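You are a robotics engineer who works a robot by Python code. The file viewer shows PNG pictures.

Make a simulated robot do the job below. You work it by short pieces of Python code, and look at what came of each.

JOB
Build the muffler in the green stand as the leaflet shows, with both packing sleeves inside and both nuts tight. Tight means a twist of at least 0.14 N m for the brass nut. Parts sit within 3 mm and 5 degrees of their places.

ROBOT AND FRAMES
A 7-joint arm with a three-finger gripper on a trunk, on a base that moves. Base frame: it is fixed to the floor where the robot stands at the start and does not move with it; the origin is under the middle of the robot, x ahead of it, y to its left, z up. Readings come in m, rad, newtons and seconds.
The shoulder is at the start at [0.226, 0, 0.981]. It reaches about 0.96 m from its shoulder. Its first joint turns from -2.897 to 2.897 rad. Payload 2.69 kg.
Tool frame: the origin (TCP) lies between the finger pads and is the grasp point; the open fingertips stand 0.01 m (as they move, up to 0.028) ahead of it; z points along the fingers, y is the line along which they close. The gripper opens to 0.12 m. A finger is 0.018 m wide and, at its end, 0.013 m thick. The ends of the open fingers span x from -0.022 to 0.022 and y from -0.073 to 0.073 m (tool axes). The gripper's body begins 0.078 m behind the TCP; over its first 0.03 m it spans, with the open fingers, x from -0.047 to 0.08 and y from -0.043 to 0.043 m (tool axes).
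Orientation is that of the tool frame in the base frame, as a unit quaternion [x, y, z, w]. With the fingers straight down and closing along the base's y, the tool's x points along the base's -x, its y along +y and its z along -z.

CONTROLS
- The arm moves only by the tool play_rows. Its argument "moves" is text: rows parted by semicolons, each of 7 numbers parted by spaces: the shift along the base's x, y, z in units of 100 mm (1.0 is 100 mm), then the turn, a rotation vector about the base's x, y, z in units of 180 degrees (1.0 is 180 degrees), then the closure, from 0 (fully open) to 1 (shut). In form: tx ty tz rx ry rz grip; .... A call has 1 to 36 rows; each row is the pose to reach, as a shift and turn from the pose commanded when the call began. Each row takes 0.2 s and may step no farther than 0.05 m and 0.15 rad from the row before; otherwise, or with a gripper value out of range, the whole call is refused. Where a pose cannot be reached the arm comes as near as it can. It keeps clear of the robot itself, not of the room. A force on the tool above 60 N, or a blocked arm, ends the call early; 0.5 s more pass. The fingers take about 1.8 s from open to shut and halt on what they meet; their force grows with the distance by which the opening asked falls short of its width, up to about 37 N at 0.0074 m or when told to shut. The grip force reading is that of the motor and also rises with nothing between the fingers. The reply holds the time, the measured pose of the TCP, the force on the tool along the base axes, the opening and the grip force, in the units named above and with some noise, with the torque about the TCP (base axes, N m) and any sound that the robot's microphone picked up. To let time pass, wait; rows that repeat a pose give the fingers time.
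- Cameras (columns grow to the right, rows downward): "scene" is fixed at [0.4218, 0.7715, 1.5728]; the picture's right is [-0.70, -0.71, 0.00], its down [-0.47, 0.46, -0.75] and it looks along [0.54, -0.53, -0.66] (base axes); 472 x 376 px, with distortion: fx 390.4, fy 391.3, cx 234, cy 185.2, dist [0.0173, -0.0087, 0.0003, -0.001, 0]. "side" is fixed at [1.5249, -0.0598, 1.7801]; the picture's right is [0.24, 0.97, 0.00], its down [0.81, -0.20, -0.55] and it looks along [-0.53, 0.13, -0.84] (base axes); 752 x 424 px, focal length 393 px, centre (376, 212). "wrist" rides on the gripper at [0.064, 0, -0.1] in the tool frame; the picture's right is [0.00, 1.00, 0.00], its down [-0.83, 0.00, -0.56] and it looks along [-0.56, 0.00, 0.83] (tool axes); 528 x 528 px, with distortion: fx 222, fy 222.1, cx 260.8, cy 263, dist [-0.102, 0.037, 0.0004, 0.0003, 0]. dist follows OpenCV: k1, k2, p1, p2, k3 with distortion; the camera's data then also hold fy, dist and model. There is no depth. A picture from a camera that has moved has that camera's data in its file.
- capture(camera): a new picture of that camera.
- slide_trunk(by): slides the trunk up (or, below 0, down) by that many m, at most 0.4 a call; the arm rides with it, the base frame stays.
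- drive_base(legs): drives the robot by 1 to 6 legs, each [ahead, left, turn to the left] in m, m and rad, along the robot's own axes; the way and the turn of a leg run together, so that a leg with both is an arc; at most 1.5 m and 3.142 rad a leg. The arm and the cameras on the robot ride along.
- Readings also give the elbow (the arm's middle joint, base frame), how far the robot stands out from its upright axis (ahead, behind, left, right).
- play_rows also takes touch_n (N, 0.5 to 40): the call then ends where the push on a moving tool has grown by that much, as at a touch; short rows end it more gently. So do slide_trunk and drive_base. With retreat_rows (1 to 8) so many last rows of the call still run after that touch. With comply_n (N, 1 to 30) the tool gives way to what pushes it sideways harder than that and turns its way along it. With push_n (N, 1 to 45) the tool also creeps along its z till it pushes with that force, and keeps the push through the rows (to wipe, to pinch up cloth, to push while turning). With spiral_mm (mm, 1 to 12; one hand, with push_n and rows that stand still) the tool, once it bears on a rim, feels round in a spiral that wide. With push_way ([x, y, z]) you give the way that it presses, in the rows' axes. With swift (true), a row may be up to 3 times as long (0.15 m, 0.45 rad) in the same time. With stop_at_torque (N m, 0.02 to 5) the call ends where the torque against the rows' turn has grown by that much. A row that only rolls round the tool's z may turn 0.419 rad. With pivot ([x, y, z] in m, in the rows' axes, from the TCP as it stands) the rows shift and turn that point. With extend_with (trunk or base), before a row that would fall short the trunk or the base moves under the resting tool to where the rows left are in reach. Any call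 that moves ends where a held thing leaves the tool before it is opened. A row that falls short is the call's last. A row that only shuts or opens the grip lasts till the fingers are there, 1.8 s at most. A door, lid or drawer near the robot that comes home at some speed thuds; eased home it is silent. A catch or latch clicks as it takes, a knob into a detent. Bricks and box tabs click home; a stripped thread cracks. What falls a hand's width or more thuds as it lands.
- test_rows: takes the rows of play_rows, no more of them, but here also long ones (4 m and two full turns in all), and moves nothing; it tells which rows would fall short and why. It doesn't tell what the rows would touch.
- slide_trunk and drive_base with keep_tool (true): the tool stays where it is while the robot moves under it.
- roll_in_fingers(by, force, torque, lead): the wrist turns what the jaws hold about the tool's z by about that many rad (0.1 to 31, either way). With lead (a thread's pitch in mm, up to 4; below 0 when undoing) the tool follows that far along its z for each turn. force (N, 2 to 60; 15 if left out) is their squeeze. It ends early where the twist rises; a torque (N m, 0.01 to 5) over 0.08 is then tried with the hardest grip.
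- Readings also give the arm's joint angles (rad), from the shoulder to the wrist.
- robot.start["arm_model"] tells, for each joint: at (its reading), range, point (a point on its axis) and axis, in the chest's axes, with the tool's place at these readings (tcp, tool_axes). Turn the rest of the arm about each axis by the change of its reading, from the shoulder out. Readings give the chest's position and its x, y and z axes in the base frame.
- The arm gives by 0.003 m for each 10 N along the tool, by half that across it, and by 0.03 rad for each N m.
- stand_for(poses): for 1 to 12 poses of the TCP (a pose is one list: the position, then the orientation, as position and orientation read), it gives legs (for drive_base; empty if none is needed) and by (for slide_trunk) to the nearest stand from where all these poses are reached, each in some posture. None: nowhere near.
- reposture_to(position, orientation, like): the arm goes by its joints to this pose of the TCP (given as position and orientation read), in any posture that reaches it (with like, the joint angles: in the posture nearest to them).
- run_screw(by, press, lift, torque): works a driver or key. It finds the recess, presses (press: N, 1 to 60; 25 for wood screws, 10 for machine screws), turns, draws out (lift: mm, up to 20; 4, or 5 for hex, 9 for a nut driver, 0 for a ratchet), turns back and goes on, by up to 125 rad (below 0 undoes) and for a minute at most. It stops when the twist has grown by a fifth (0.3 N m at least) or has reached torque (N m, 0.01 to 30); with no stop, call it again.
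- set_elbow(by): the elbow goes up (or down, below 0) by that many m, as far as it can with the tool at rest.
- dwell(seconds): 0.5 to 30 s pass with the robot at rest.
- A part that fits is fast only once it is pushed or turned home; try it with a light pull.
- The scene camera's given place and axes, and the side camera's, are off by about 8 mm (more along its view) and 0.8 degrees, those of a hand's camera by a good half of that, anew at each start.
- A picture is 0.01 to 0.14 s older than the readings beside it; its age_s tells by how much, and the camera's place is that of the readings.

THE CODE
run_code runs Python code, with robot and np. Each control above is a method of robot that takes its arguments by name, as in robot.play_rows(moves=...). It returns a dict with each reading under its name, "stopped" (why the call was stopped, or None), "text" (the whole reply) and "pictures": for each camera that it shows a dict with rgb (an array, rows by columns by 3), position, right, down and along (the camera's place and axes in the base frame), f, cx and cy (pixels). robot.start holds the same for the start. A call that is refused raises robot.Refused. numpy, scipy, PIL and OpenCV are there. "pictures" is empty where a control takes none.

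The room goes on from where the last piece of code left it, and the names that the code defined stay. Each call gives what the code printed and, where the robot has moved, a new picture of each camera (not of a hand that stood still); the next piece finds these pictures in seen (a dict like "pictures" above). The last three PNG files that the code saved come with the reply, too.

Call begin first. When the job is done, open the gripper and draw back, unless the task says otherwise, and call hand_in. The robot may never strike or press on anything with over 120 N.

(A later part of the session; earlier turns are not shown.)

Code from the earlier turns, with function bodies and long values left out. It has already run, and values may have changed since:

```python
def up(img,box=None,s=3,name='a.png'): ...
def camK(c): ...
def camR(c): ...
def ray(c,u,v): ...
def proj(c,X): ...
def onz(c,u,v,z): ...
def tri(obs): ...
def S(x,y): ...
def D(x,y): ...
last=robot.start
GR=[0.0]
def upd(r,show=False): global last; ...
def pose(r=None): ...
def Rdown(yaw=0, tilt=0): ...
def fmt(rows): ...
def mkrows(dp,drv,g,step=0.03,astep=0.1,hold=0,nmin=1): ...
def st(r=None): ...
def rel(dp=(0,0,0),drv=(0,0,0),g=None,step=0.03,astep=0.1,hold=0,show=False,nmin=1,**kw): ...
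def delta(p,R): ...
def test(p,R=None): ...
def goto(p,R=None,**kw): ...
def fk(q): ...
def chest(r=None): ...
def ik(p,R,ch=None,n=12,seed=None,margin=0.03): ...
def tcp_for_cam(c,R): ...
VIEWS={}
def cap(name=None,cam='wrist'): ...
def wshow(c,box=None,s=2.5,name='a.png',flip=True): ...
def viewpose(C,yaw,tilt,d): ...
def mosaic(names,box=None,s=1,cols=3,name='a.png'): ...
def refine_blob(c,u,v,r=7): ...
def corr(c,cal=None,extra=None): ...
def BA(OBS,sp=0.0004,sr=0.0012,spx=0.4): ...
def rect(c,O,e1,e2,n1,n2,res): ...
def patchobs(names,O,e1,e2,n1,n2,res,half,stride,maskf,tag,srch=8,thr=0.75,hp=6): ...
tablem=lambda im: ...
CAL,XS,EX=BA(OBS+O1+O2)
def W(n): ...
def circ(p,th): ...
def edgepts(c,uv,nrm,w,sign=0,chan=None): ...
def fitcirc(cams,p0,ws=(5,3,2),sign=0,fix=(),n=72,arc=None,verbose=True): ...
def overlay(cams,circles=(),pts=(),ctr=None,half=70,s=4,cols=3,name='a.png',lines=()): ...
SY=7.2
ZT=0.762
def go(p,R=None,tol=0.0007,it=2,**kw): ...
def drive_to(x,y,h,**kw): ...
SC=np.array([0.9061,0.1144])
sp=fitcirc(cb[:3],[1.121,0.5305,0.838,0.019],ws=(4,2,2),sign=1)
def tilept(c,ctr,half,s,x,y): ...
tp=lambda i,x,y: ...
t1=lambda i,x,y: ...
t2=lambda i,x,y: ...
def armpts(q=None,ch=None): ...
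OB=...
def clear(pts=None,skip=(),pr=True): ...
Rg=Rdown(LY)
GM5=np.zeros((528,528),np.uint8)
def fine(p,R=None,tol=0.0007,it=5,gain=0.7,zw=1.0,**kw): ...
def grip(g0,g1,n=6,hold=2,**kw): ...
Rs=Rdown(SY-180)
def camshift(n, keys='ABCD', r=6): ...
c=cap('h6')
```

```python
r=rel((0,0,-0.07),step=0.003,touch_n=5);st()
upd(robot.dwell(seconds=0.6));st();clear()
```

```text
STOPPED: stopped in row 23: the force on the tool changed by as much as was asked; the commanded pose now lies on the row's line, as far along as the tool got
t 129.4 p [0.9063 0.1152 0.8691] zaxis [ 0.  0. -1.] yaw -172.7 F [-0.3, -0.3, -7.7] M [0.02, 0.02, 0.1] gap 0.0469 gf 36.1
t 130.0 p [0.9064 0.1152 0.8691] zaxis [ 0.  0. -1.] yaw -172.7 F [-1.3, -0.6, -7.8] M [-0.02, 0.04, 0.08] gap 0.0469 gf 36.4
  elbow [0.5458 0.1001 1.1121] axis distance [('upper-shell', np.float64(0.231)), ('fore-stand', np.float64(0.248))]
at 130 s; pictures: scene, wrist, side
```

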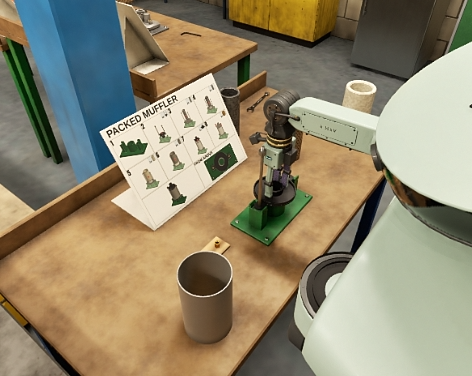

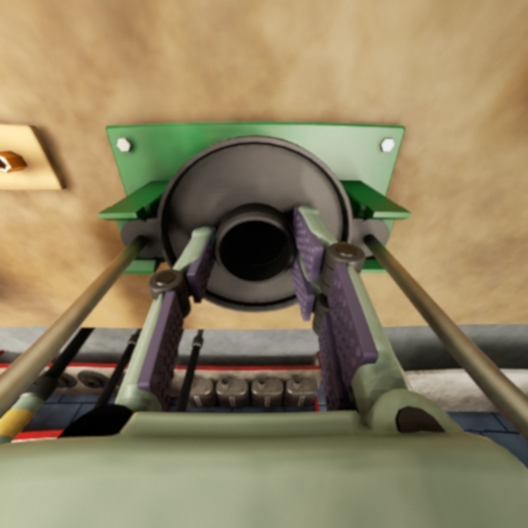

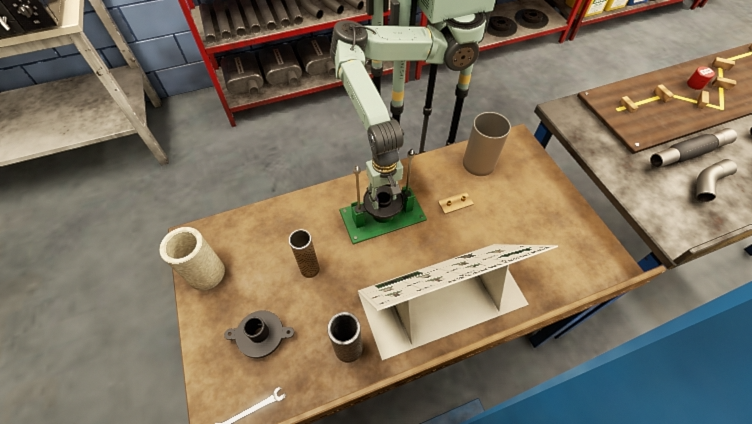

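```python
rel((0,0,-0.003),hold=3,nmin=2);st()
grip(0.7,0.5,n=4)
r=rel((0,0,0.10),step=0.008,touch_n=3);st();clear()
if not r['stopped']:
    goto([*SC,1.075],Rs,step=0.01,touch_n=3);st()
    c=cap('i0');c['gm']=GM5
    sp2=fitcirc([W('i0')],[*SC,0.857,0.02],ws=(3,2),sign=1,fix=(2,))
    wshow(c,flip=False)
```

```text
t 131.1 p [0.9061 0.1157 0.8688] zaxis [ 0.0022 -0.0039 -1.    ] yaw -172.8 F [-1.5, 0.8, -0.6] M [-0.51, -0.08, -0.06] gap 0.0469 gf 36.6
t 133.9 p [0.9056 0.1156 0.8698] zaxis [ 0.0024 -0.0059 -1.    ] yaw -172.8 F [-1.0, 0.7, 0.9] M [0.01, -0.01, 0.01] gap 0.0595 gf 0.2
t 138.3 p [0.9077 0.1162 0.9682] zaxis [ 0.0024 -0.0059 -1.    ] yaw -172.7 F [-0.1, 0.4, 1.2] M [-0.02, -0.01, 0.01] gap 0.0595 gf 0.1
  elbow [0.5483 0.115  1.1575] axis distance [('upper-shell', np.float64(0.231)), ('fore-stand', np.float64(0.332))]
t 143.0 p [0.9047 0.1126 1.0761] zaxis [-0.0021  0.0019 -1.    ] yaw -172.8 F [-0.4, -0.2, 0.0] M [0.01, 0.01, -0.01] gap 0.0595 gf 0.0
circle [0.9055 0.1147 0.857  0.0196] n 72 med px 0.01
at 143 s; pictures: scene, wrist, side, a.png
```

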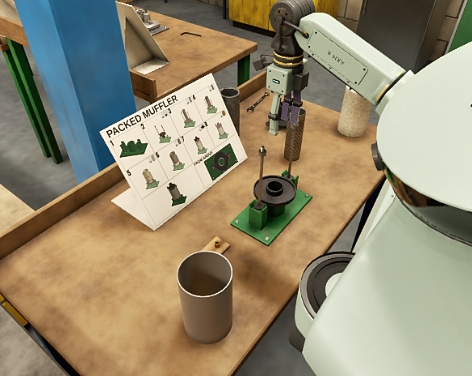

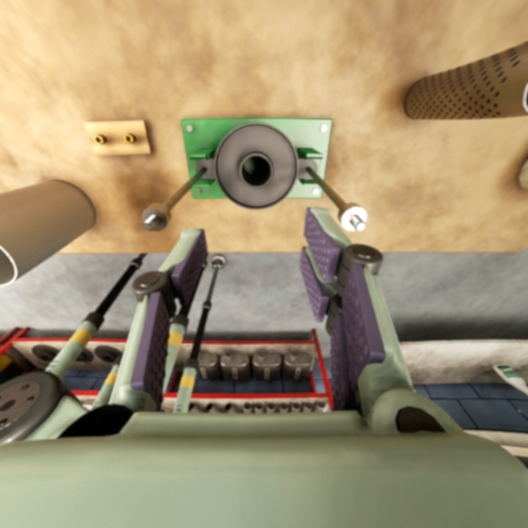

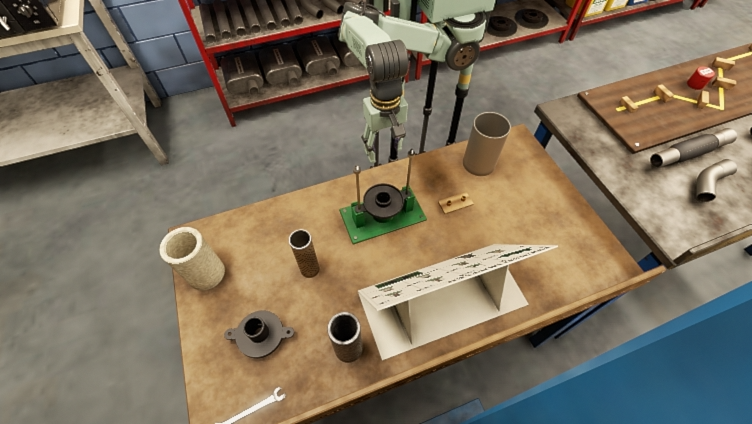

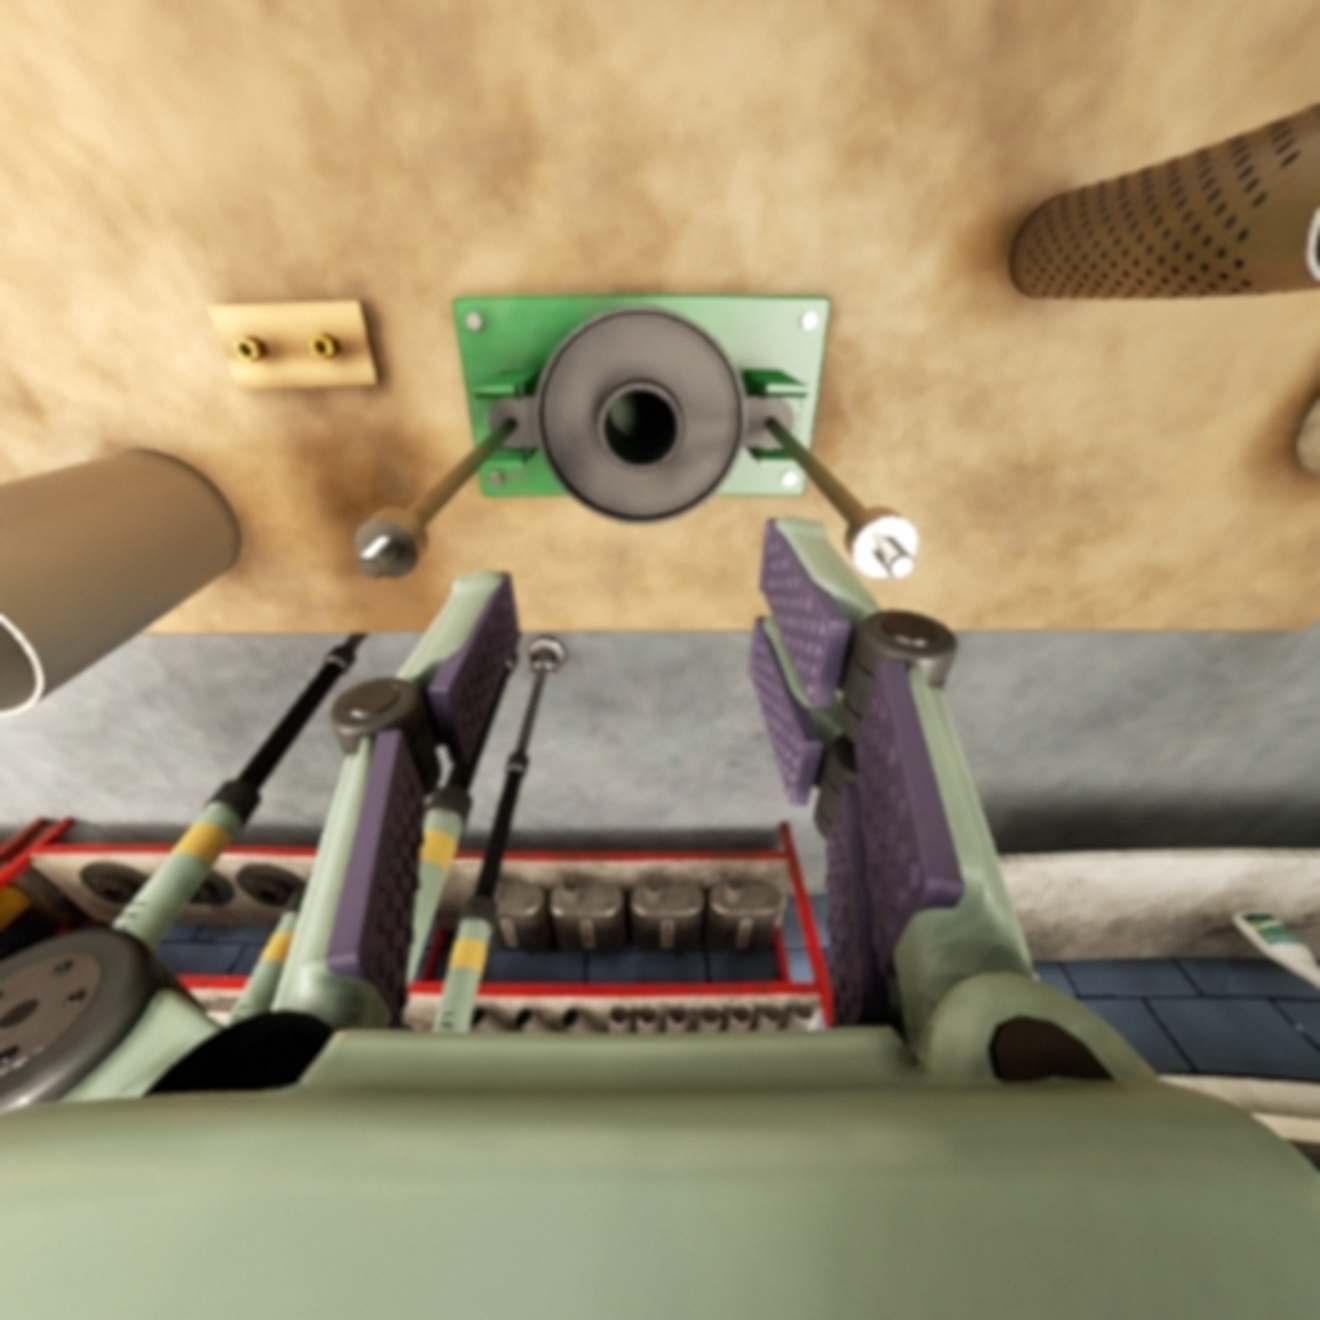

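```python
SU=np.array([-np.sin(np.radians(SY)),np.cos(np.radians(SY))]);SF=np.array([SU[1],-SU[0]])
OB['rodL']=(*(SC+0.074*SU),0.01,1.035);OB['rodR']=(*(SC-0.074*SU),0.01,1.035)
rel((0,0,0.03),g=0);
goto([0.95,0.30,1.105],Rdown(-100));st();clear()
drive_to(0.335,-0.02,0.12);st();clear()
cap('c0')
for n,p,yaw in [('c1',[0.99,-0.12,1.03],0),('c2',[1.04,-0.06,1.02],-80),('c3',[1.09,-0.13,1.02],-170),('c4',[1.0,-0.32,1.03],-80),('c5',[1.05,-0.40,1.02],-170)]:
    if n=='c1': goto([0.99,-0.13,1.09],Rdown(-40))
    goto(p,Rdown(yaw),hold=2);st();clear();cap(n)
    if 'out of reach' in last['text']: print(last['text'])
mosaic(['c0','c1','c2','c3','c4','c5'])
```

```text
t 147.2 p [0.9489 0.302  1.1071] zaxis [ 0.0015  0.0013 -1.    ] yaw -100.2 F [-0.2, 0.2, 0.6] M [-0.02, 0.0, -0.01] gap 0.1201 gf 0.0
  elbow [0.6594 0.157  1.179 ] axis distance [('upper-shell', np.float64(0.23)), ('fore-rodL', np.float64(0.238))]
base [0.338, -0.0315, 0.125] [0.727, 0.306, 0.306, 0.378]
t 151.4 p [ 1.0039 -0.1435  1.1071] zaxis [ 0.0041 -0.0018 -1.    ] yaw -99.2 F [0.3, -0.2, 0.3] M [-0.05, 0.0, -0.03] gap 0.1201 gf 0.1
  elbow [ 0.7166 -0.2913  1.1782] axis distance [('upper-stand', np.float64(0.32)), ('upper-rodR', np.float64(0.324))]
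t 155.8 p [ 0.99   -0.1188  1.0291] zaxis [-0.002 -0.004 -1.   ] yaw -0.3 F [-0.1, -0.2, 0.3] M [0.05, 0.04, -0.01] gap 0.1201 gf 0.0
  elbow [ 0.7077 -0.3114  1.1471] axis distance [('fore-rodR', np.float64(0.279)), ('fore-white', np.float64(0.302))]
t 159.1 p [ 1.04   -0.061   1.0208] zaxis [-0.0059  0.0023 -1.    ] yaw -79.9 F [0.5, -0.7, -0.7] M [0.04, -0.03, 0.03] gap 0.1201 gf 0.0
  elbow [ 0.7549 -0.268   1.1816] axis distance [('fore-rodR', np.float64(0.255)), ('fore-core', np.float64(0.294))]
t 162.8 p [ 1.0895 -0.1301  1.02  ] zaxis [-0.0016 -0.0042 -1.    ] yaw -170.0 F [-0.2, 0.4, -0.4] M [0.02, -0.01, 0.03] gap 0.1201 gf 0.0
  elbow [ 0.7596 -0.2589  1.1902] axis distance [('fore-rodR', np.float64(0.29)), ('fore-core', np.float64(0.292))]
t 166.5 p [ 1.     -0.3185  1.0294] zaxis [ 0.0031 -0.0026 -1.    ] yaw -79.9 F [0.6, 0.1, -0.6] M [-0.01, -0.03, 0.0] gap 0.1201 gf 0.1
  elbow [ 0.6568 -0.3297  1.1501] axis distance [('fore-white', np.float64(0.288)), ('upper-stand', np.float64(0.32))]
t 170.6 p [ 1.0492 -0.4019  1.0207] zaxis [ 0.002   0.0002 -1.    ] yaw -170.1 F [0.0, -0.4, 0.2] M [0.03, 0.0, 0.03] gap 0.1201 gf 0.0
  elbow [ 0.7152 -0.3032  1.16  ] axis distance [('fore-white', np.float64(0.269)), ('upper-white', np.float64(0.317))]
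at 171 s; pictures: scene, wrist, side, a.png
```

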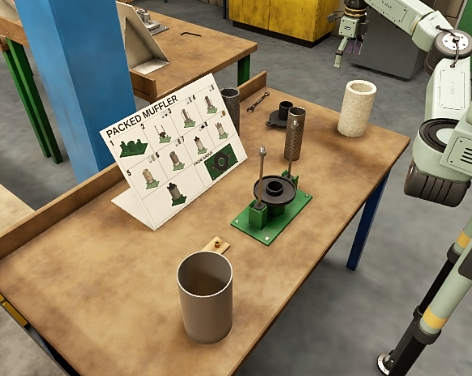

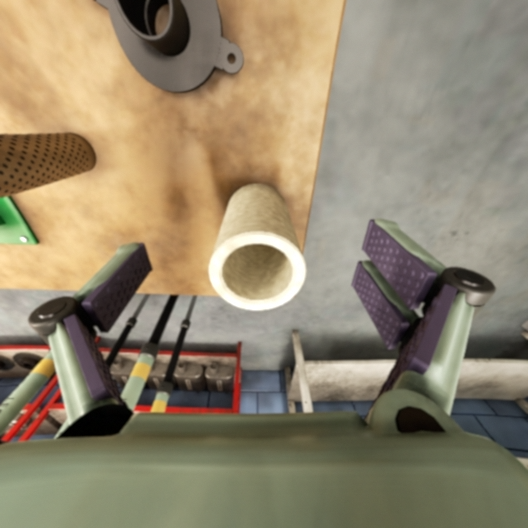

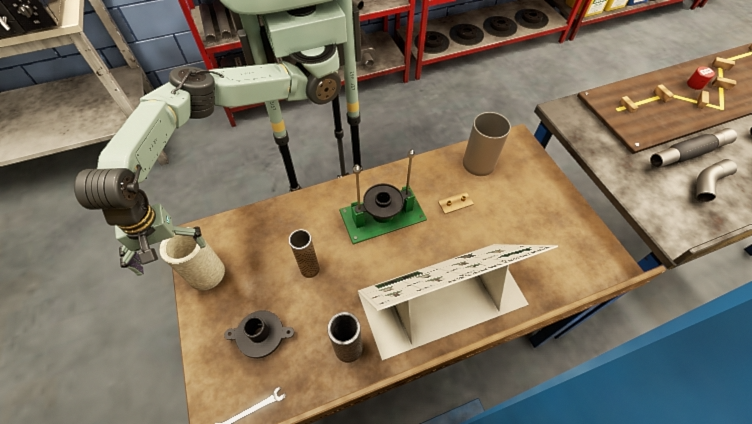

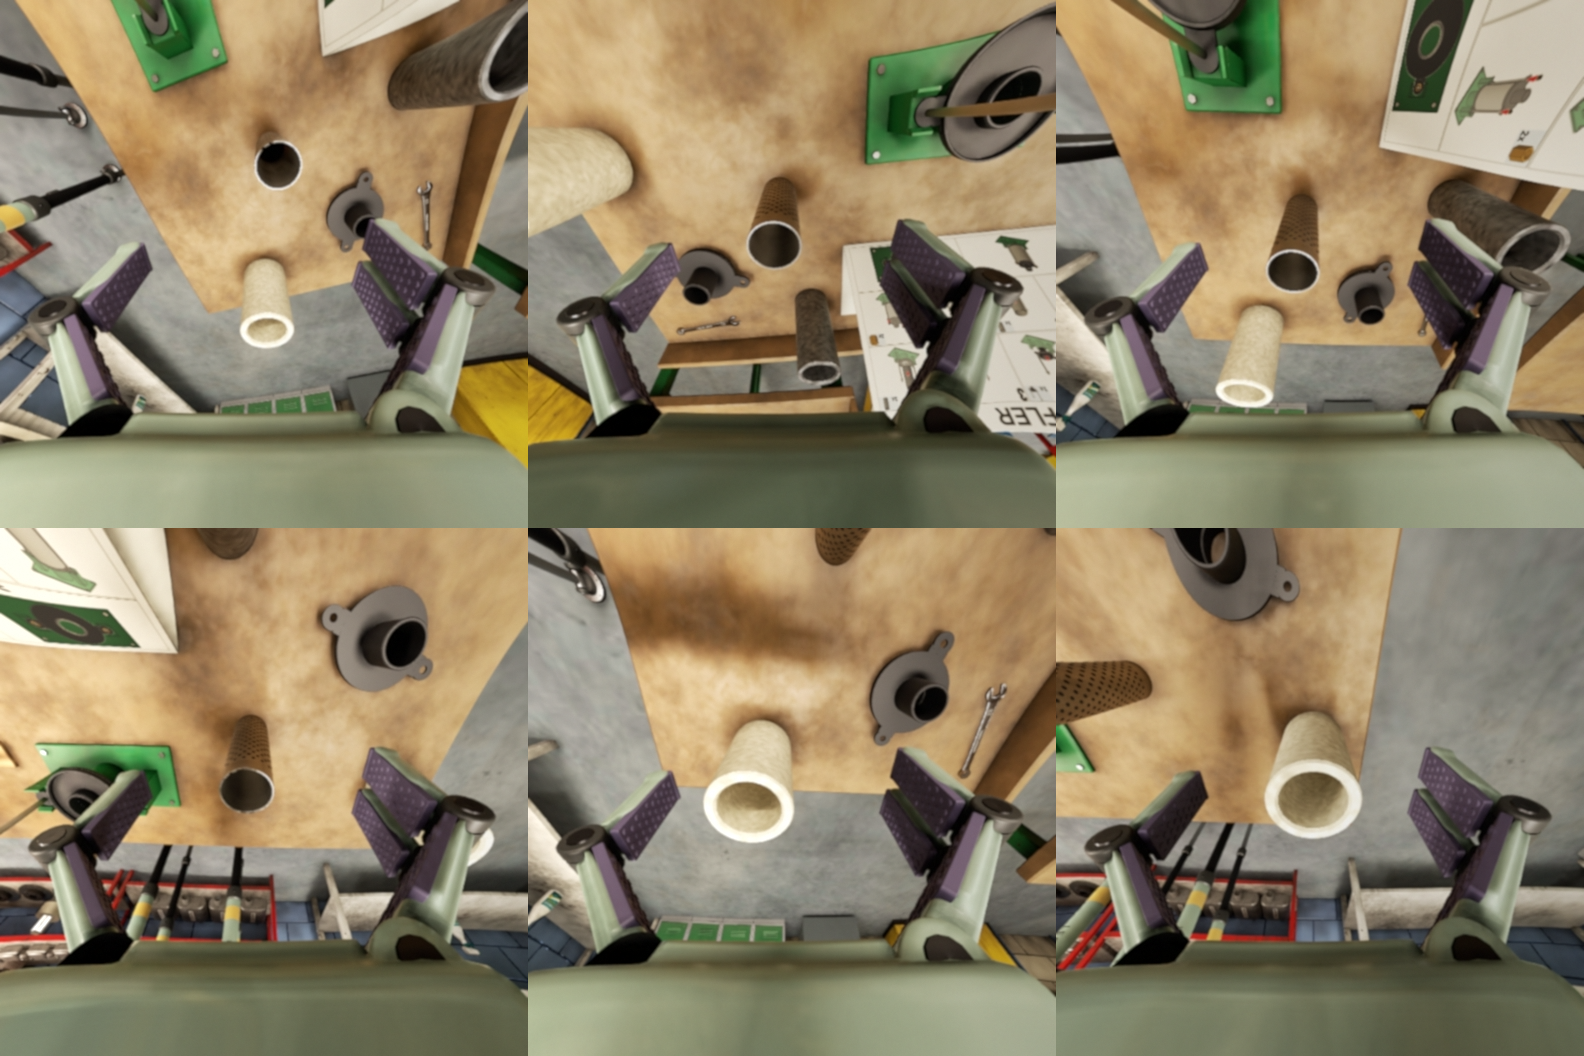

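```python
Wc=lambda *ns:[W(n) for n in ns]
X,er=tri([(W('c0'),278,164),(W('c1'),774-528,244),(W('c2'),1293-1056,270),(W('c3'),247,790-528)]);print(X,er)
cc=Wc('c0','c1','c2','c3')
ki=fitcirc(cc,[*X[:2],0.938,0.023],ws=(4,2,2),sign=1);ko=fitcirc(cc,ki+[0,0,0,0.002],ws=(2,2),sign=-1)
X,er=tri([(W('c0'),266,330),(W('c4'),749-528,806-528),(W('c5'),1313-1056,798-528)]);print(X,er)
cw=Wc('c0','c2','c4','c5')
wi=fitcirc(cw,[*X[:2],0.935,0.036],ws=(4,2,2),sign=1);wo=fitcirc(cw,wi+[0,0,0,0.013],ws=(3,2,2),sign=-1)
X,er=tri([(W('c1'),818-528,372),(W('c2'),1535-1056,247)]);print(X,er)
cd=Wc('c0','c1','c2')
di=fitcirc(cd,[*X[:2],0.935,0.026],ws=(4,2,2),sign=1);do=fitcirc(cd,di+[0,0,0,0.008],ws=(3,2,2),sign=-1)
bot=lambda p:np.array([p[0],p[1],ZT,p[3]])
overlay(cc,[ki,ko,bot(ko)],half=70,s=2.8,cols=4,name='a.png')
overlay(cw,[wi,wo,bot(wo)],half=90,s=2.2,cols=4,name='b.png')
overlay(cd,[di,do,bot(do)],half=100,s=2.6,cols=3,name='c.png')
```

```text
[ 1.0325 -0.1298  0.9355] [0.001975666990883453, 0.0004206923458145729, 0.0009433882800730139, 0.0012670352688004315]
circle [ 1.0326 -0.1301  0.9395  0.0244] n 288 med px 0.26
circle [ 1.0326 -0.1301  0.9404  0.0277] n 266 med px 0.30
[ 0.9777 -0.4139  0.9286] [0.0029865247699364496, 0.0013824637854399535, 0.001879077701056893]
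circle [ 0.9781 -0.4136  0.9331  0.0365] n 267 med px 0.27
circle [ 0.978  -0.4135  0.9353  0.0505] n 276 med px 0.26
[ 1.2936 -0.0646  0.9207] [0.0008562071814170054, 0.0008562071814166751]
circle [ 1.2651 -0.0662  0.9513  0.0283] n 26 med px 0.36
circle [ 1.2599 -0.0655  0.9485  0.0347] n 52 med px 0.45
at 171 s; pictures: a.png, b.png, c.png
```

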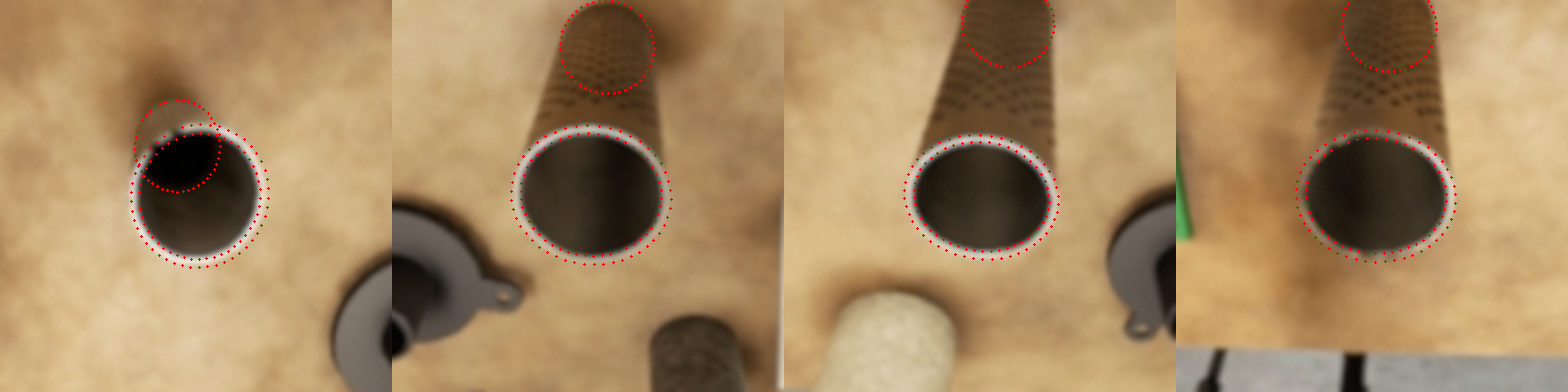

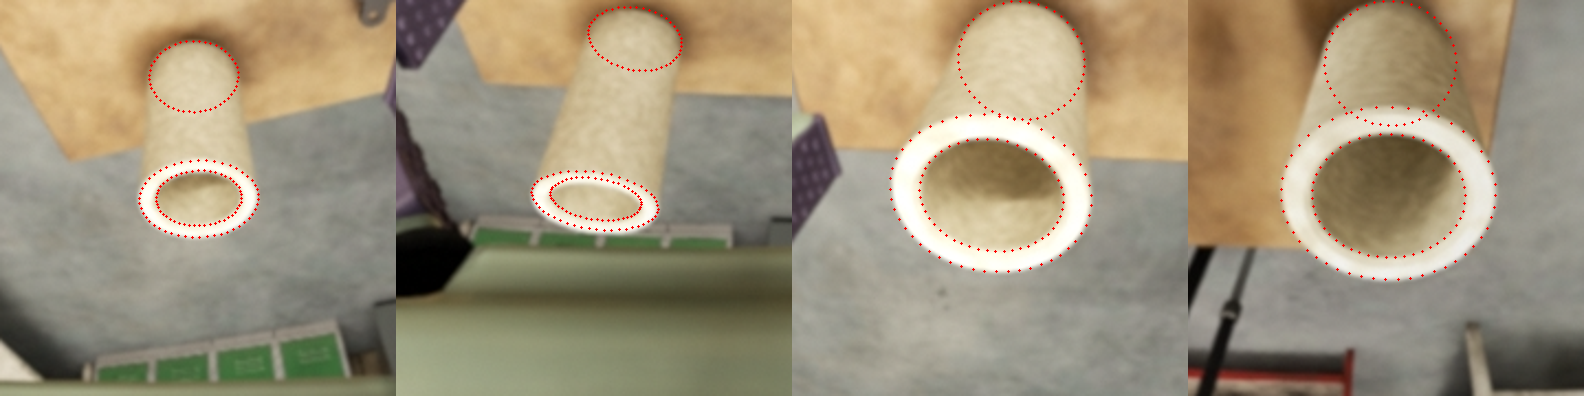

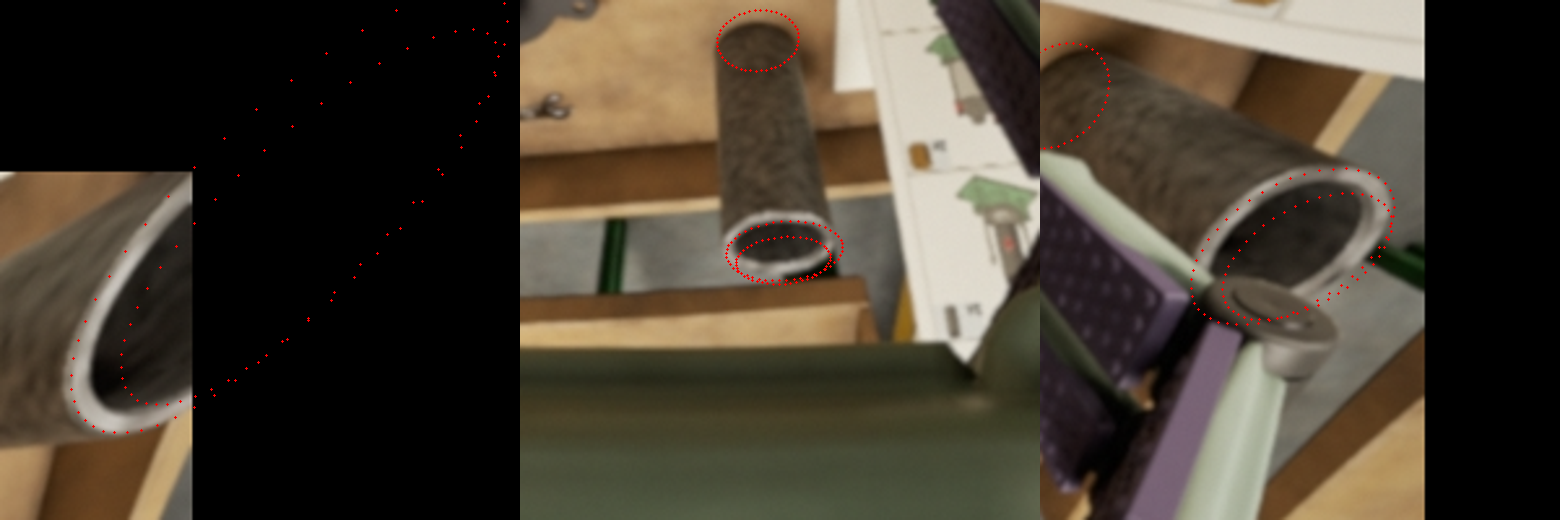

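```python
OB['core']=(1.0326,-0.130,0.028,0.94);OB['white']=(0.978,-0.4135,0.051,0.935)
K=np.array([1.0326,-0.1301])
goto([*K,1.01],Rs,g=0.3,hold=2);st();clear()
c=cap('k0');c['gm']=GM5
k2=fitcirc([W('k0')],ki,ws=(3,2),sign=1,fix=(2,))
goto([*K,0.975],Rs,step=0.008,hold=2);fine([*K,0.975],Rs,it=2,gain=0.6,zw=0)
r=rel((0,0,0.926-pose()[0][2]),step=0.005,touch_n=2);st()
c=cap('k1');c['gm']=GM5
k3=fitcirc([W('k1')],ki,ws=(4,3,2),sign=1,fix=(2,))
overlay([W('k0'),W('k1')],[ki,ko,bot(ko)],half=150,s=2.5)
```

```text
t 173.0 p [ 1.0324 -0.1277  1.0105] zaxis [ 0.0001 -0.002  -1.    ] yaw -172.7 F [-0.2, -0.6, 0.5] M [0.0, 0.01, 0.0] gap 0.084 gf 0.0
  elbow [ 0.7167 -0.2917  1.1821] axis distance [('fore-rodR', np.float64(0.28)), ('fore-core', np.float64(0.295))]
circle [ 1.0315 -0.1296  0.9395  0.0253] n 71 med px 0.49
t 175.9 p [ 1.0319 -0.131   0.975 ] zaxis [-0.0003  0.004  -1.    ] yaw -172.7 F [-0.3, 0.7, -0.7] M [0.01, -0.01, 0.03] gap 0.084 gf 0.0
t 178.3 p [ 1.0322 -0.1299  0.9243] zaxis [-0.0001  0.002  -1.    ] yaw -172.7 F [0.0, 1.0, -0.5] M [-0.03, -0.05, -0.01] gap 0.084 gf 0.0
circle [ 1.0331 -0.1295  0.9395  0.0242] n 40 med px 0.24
at 178 s; pictures: scene, wrist, side, a.png
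```

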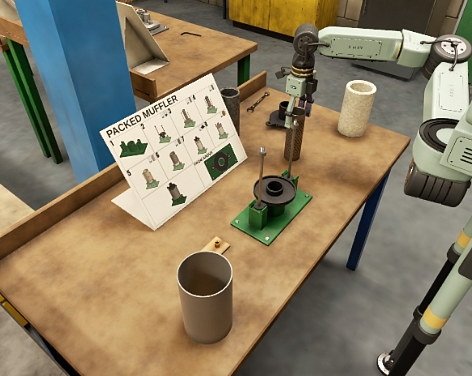

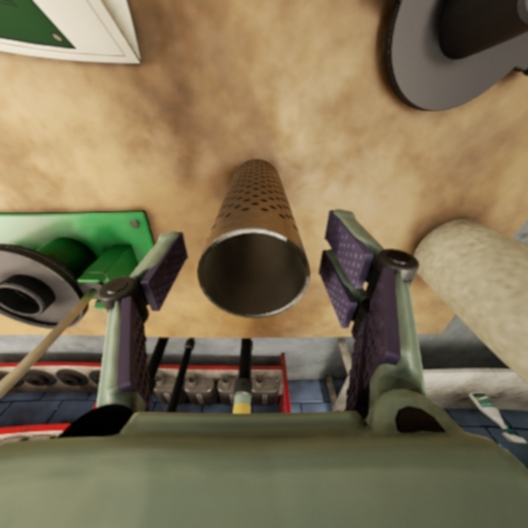

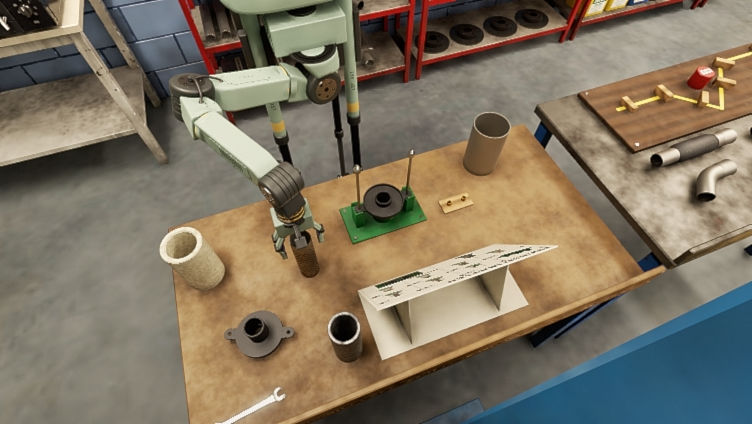

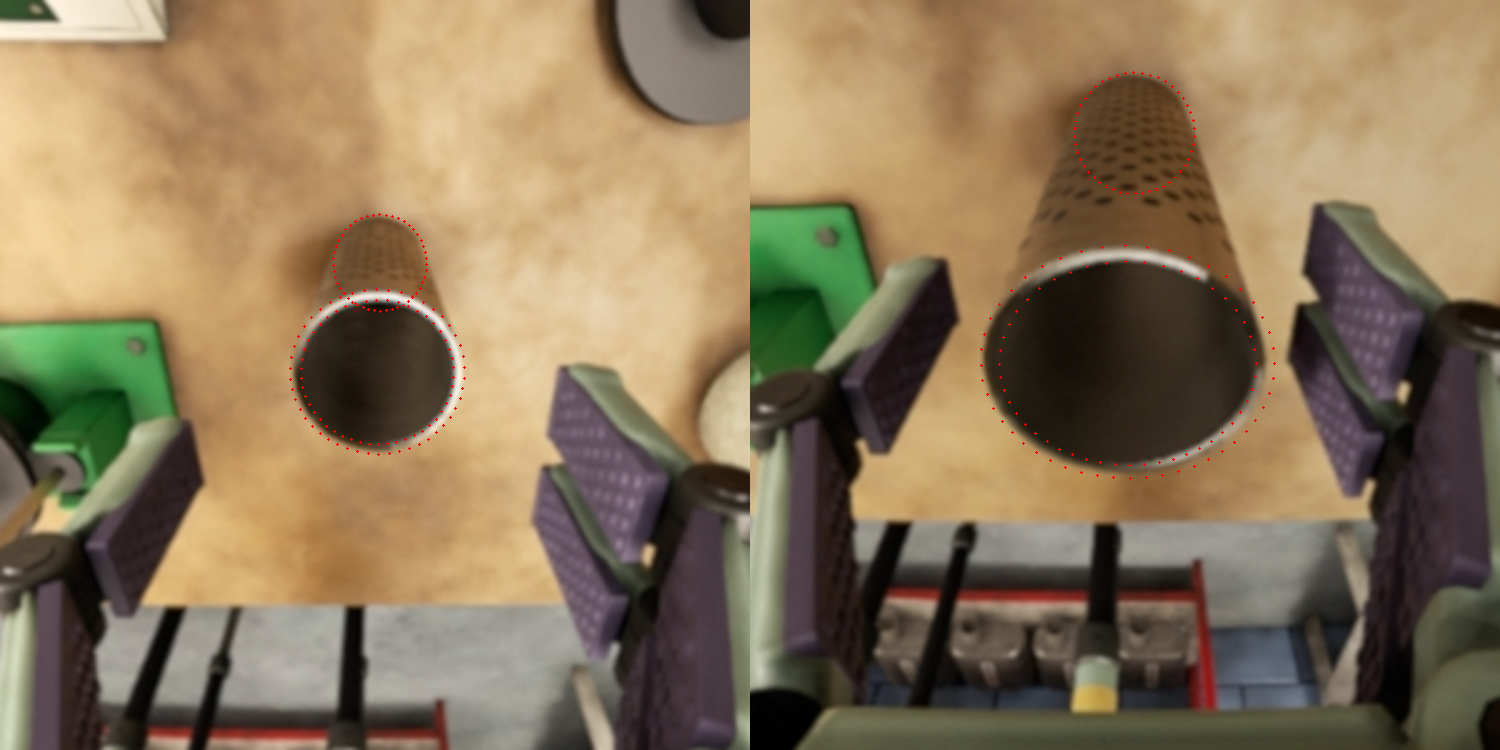

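```python
grip(0.3,0.5,n=3,hold=0);grip(0.5,0.65,n=6);
pg=pose()[0].copy();c=cap('k2');c['gm']=GM5
rel((0,0,0.03),step=0.008,hold=3);st()
goto([*K,1.045],Rs,step=0.02);del OB['core']
goto([*(SC+0.11*SF),1.045],Rs,step=0.02);st();clear()
c=cap('k3');c['gm']=GM5
goto([*SC,1.042],Rs,step=0.012,hold=2);st();clear()
c=cap('k4');c['gm']=GM5
mosaic(['k2','k3','k4'],box=(154,100,374,340),s=2.4)
```

```text
t 179.6 p [ 1.0321 -0.1299  0.9243] zaxis [-0.0001  0.002  -1.    ] yaw -172.7 F [-0.5, -0.5, 0.2] M [-0.02, -0.01, 0.0] gap 0.0601 gf 0.1
t 181.6 p [ 1.0322 -0.1303  0.9244] zaxis [-0.0003  0.004  -1.    ] yaw -172.8 F [0.3, -0.2, 0.5] M [0.03, 0.03, -0.01] gap 0.0536 gf 36.8
t 183.1 p [ 1.0338 -0.13    0.9541] zaxis [-0.0021  0.0019 -1.    ] yaw -172.8 F [0.6, 0.4, -3.2] M [0.0, 0.02, -0.02] gap 0.0536 gf 36.3
t 187.6 p [1.0157 0.1289 1.0441] zaxis [ 0.0022 -0.0039 -1.    ] yaw -172.8 F [-0.5, -0.4, -3.6] M [-0.01, -0.01, 0.02] gap 0.0536 gf 35.9
  elbow [ 0.8382 -0.1731  1.1911] axis distance [('fore-rodR', np.float64(0.207)), ('upper-rodR', np.float64(0.242))]
t 190.1 p [0.9051 0.1126 1.0411] zaxis [ 0.0017  0.0041 -1.    ] yaw -172.7 F [0.1, -0.8, -3.8] M [0.02, -0.01, -0.01] gap 0.0536 gf 36.2
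  elbow [ 0.7952 -0.2224  1.1975] axis distance [('fore-rodR', np.float64(0.222)), ('fore-rodL', np.float64(0.251))]
at 190 s; pictures: scene, wrist, side, a.png
```

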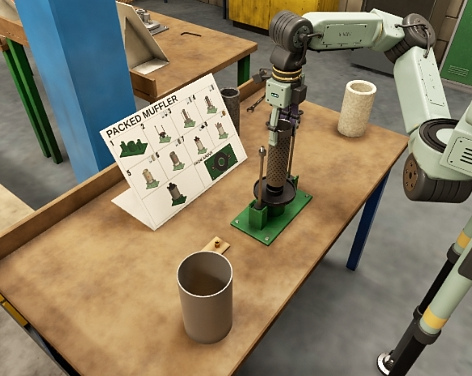

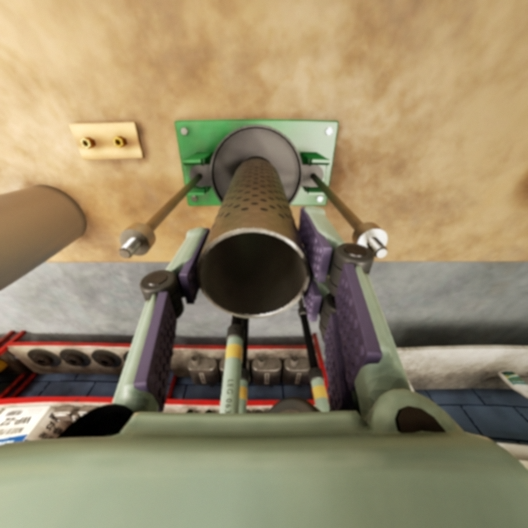

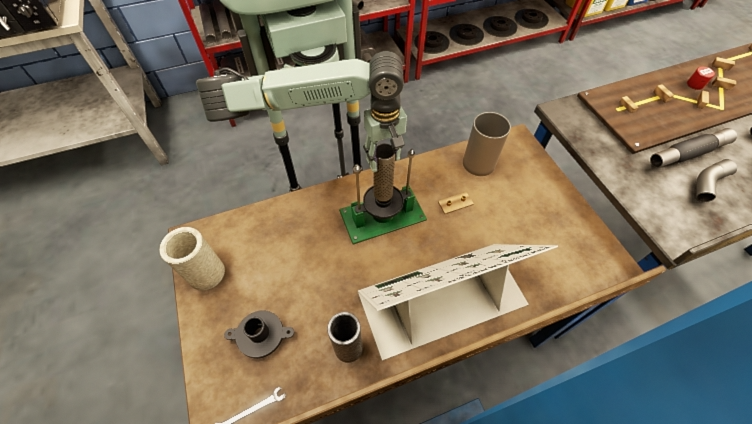

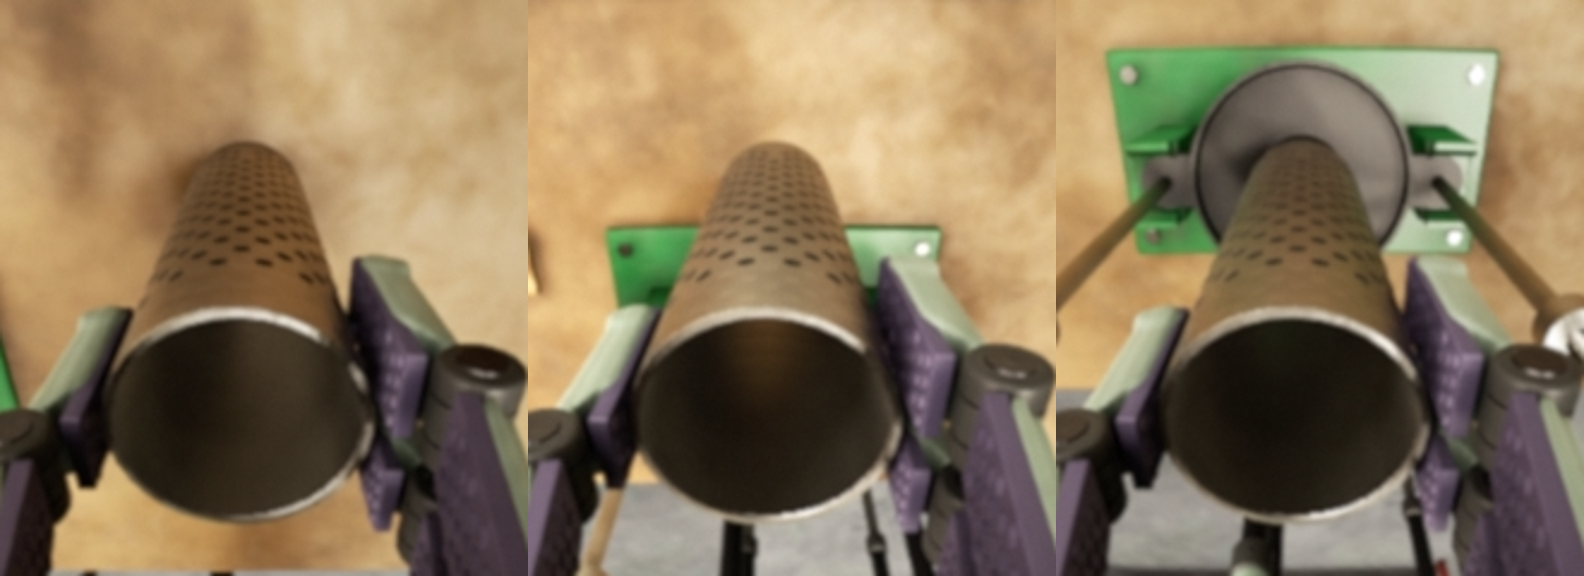

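```python
def tocam(c,X): return (np.array(X)-c['position'])@camR(c)
def fromcam(c,x): return camR(c)@x+c['position']
c2=W('k2');c3=W('k3')
b2=fitcirc([c2],[*K,ZT,0.027],ws=(3,2),sign=1,fix=(2,3),arc=(-70,70))
xb=tocam(c2,b2[:3]);b3=fromcam(c3,xb);print(b3)
b3=fitcirc([c3],[*b3,0.027],ws=(3,2),sign=1,fix=(2,3),arc=(-70,70));xb=tocam(c3,b3[:3])
camshift('k4','CD',5)
def heldpos(x):
    c=cap('tmp');return fromcam(W('tmp'),x)
def align(x,target,tol=0.0006,it=5,gain=0.7,usez=True,**kw):
    for i in range(it+1):
        e=np.array(target)-heldpos(x)
        if not usez: e[2]=0
        if (np.linalg.norm(e[:2])<tol and abs(e[2])<0.002) or i==it: break
        r=rel(e*(gain if np.linalg.norm(e)<0.004 else 1),step=0.008,hold=2,**kw)
        if r['stopped']: break
    print('align err',e,'its',i);st();return e
AXC=np.array([0.9060,0.1146])
align(xb,[*AXC,0.863])
VIEWS['k5']=VIEWS['tmp'];camshift('k5','CD',5)
overlay([W('k5')],[np.array([*heldpos(xb),0.027]),np.array([*AXC,0.845,0.06])],half=70,s=7)
```

```text
circle [ 1.0324 -0.1292  0.762   0.027 ] n 62 med px 0.04
[1.0172 0.1296 0.881 ]
circle [1.0168 0.1294 0.881  0.027 ] n 72 med px 0.00
screw offsets [[-0.0005, 0.0008], [-0.0005, 0.0006]]
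align err [0.     0.0002 0.0002] its 4
t 193.2 p [0.9065 0.1141 1.0259] zaxis [ 0.0017  0.0041 -1.    ] yaw -172.7 F [0.7, 0.7, -3.0] M [-0.02, 0.0, 0.01] gap 0.0536 gf 36.0
screw offsets [[-0.0004, -0.0008], [-0.0007, -0.0009]]
at 193 s; pictures: scene, wrist, side, a.png
```

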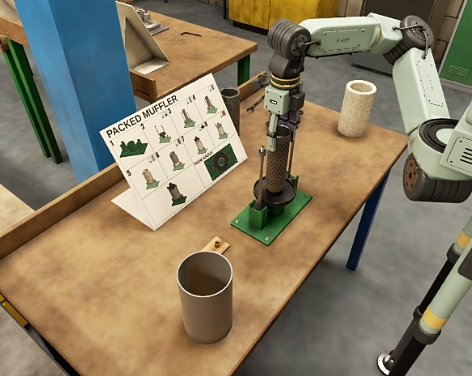

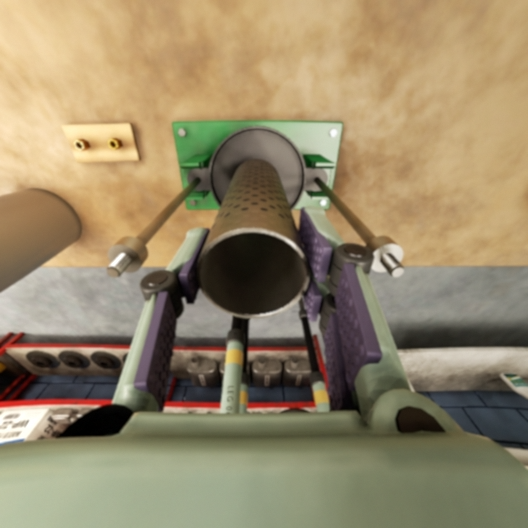

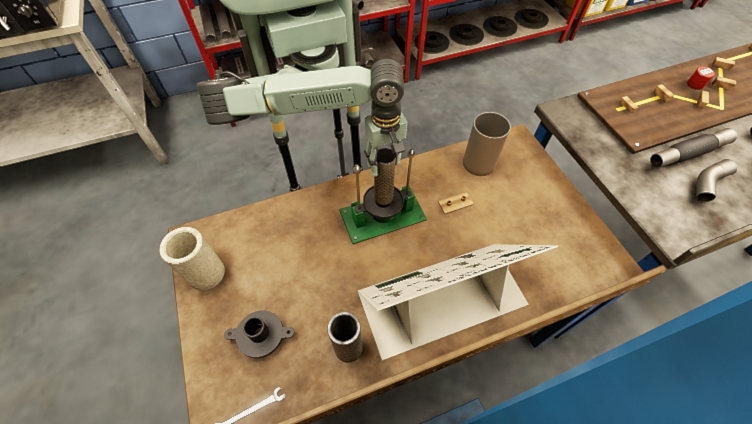

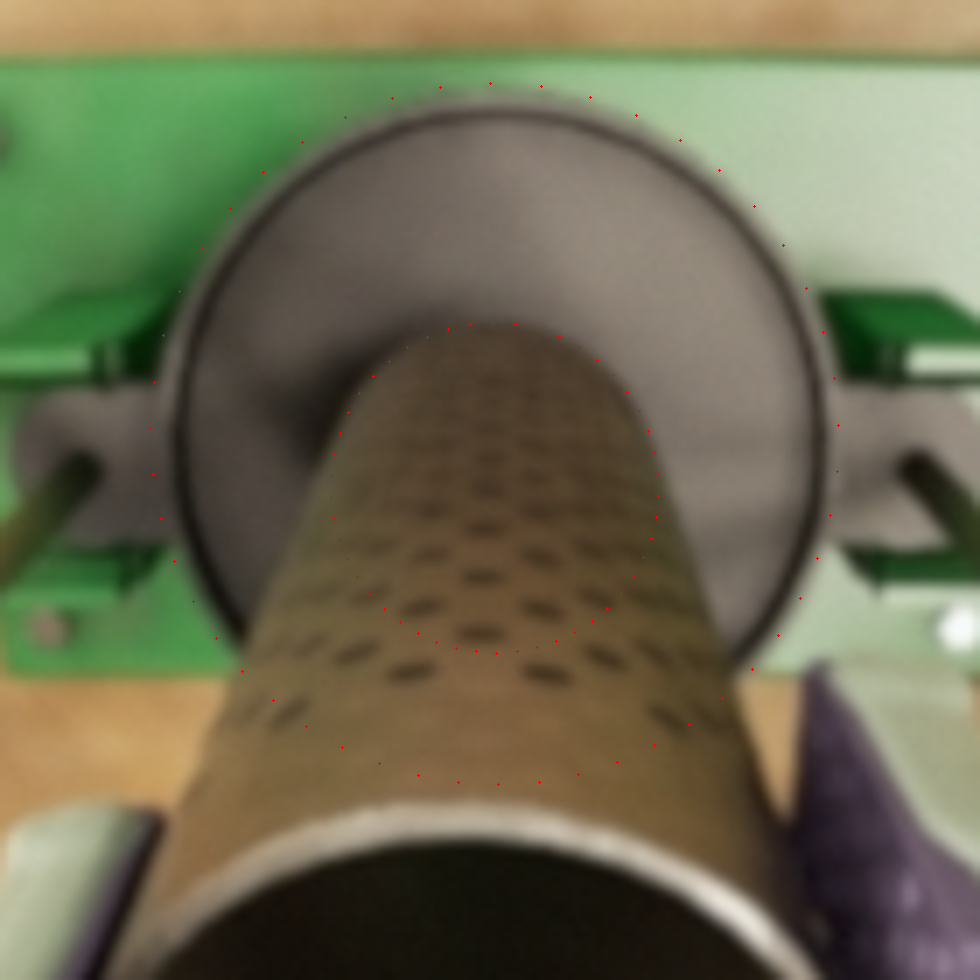

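```python
r=rel((-0.0004,-0.0006,-0.03),step=0.002,touch_n=4);st();print(heldpos(xb))
```

```text
STOPPED: stopped in row 13: the force on the tool changed by as much as was asked; the commanded pose now lies on the row's line, as far along as the tool got
t 196.3 p [0.9061 0.1135 1.0036] zaxis [ 0.0017  0.0041 -1.    ] yaw -172.7 F [0.4, 0.6, -3.1] M [0.0, 0.01, -0.03] gap 0.0536 gf 36.3
[0.906  0.1148 0.8412]
at 196 s; pictures: scene, wrist, side
```

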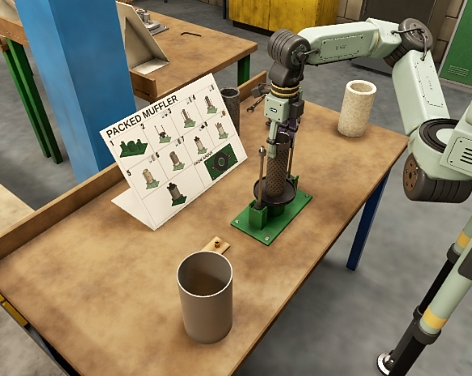

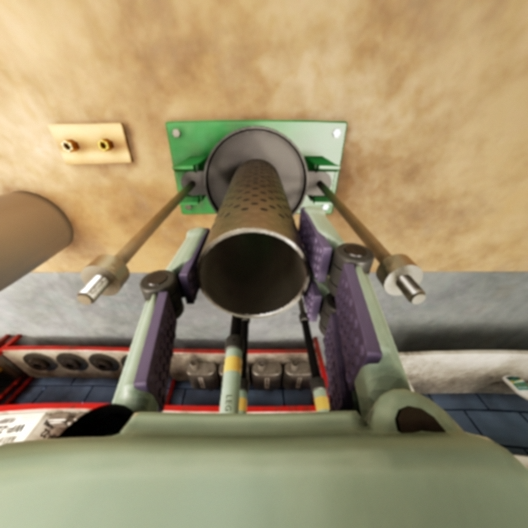

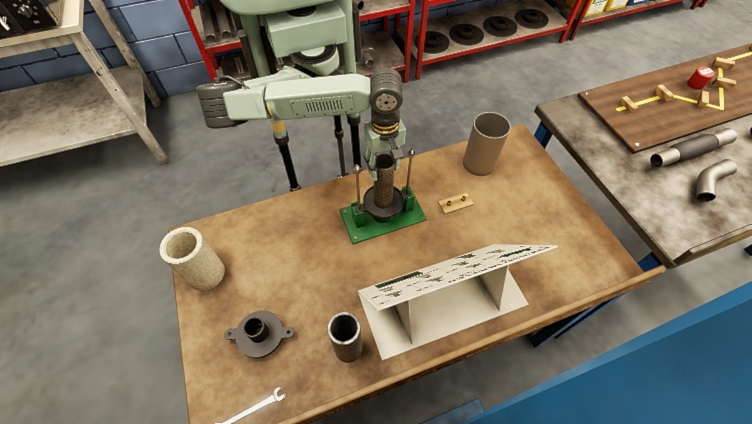

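```python
rel((0,0,-0.003),hold=3,nmin=2);st();print(heldpos(xb))
grip(0.62,0.42,n=5)
r=rel((0,0,0.07),step=0.008,touch_n=3);st();clear()
rel(g=0,hold=2)
cap('m0')
goto([*(SC+0.06*SF),1.08],Rs,hold=2);cap('m1')
goto([*(SC+0.02*SF+0.05*SU),1.08],Rdown(-110),hold=2);cap('m2');st()
cm=Wc('m0','m1','m2')
ct=fitcirc(cm,[*AXC,1.018,0.0245],ws=(4,2,2),sign=1)
STL=np.array([*(AXC+0.074*SU),1.034]);STR=np.array([*(AXC-0.074*SU),1.034])
overlay(cm,[ct],pts=[STL,STR],half=130,s=2)
```

```text
t 197.4 p [0.9063 0.1135 1.0035] zaxis [-0.0003  0.004  -1.    ] yaw -172.7 F [1.1, -0.7, 5.0] M [-0.03, 0.05, 0.03] gap 0.0536 gf 36.2
[0.906  0.1148 0.8411]
t 200.0 p [0.9064 0.1135 1.0039] zaxis [ 0.0017  0.0041 -1.    ] yaw -172.7 F [1.1, -0.1, 0.1] M [-0.04, 0.04, 0.0] gap 0.0699 gf 0.0
t 203.2 p [0.9051 0.1138 1.0717] zaxis [ 0.0017  0.0041 -1.    ] yaw -172.5 F [-0.1, 0.2, -0.1] M [0.03, 0.02, 0.01] gap 0.0699 gf 0.0
  elbow [ 0.7898 -0.2167  1.2113] axis distance [('fore-rodR', np.float64(0.245)), ('fore-rodL', np.float64(0.28))]
t 208.6 p [0.9194 0.169  1.0808] zaxis [ 0.0012 -0.0016 -1.    ] yaw -109.8 F [-0.7, 0.5, -0.1] M [0.0, -0.01, 0.01] gap 0.1202 gf 0.1
circle [0.9062 0.114  1.0183 0.0247] n 216 med px 0.28
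at 209 s; pictures: scene, wrist, side, a.png
```

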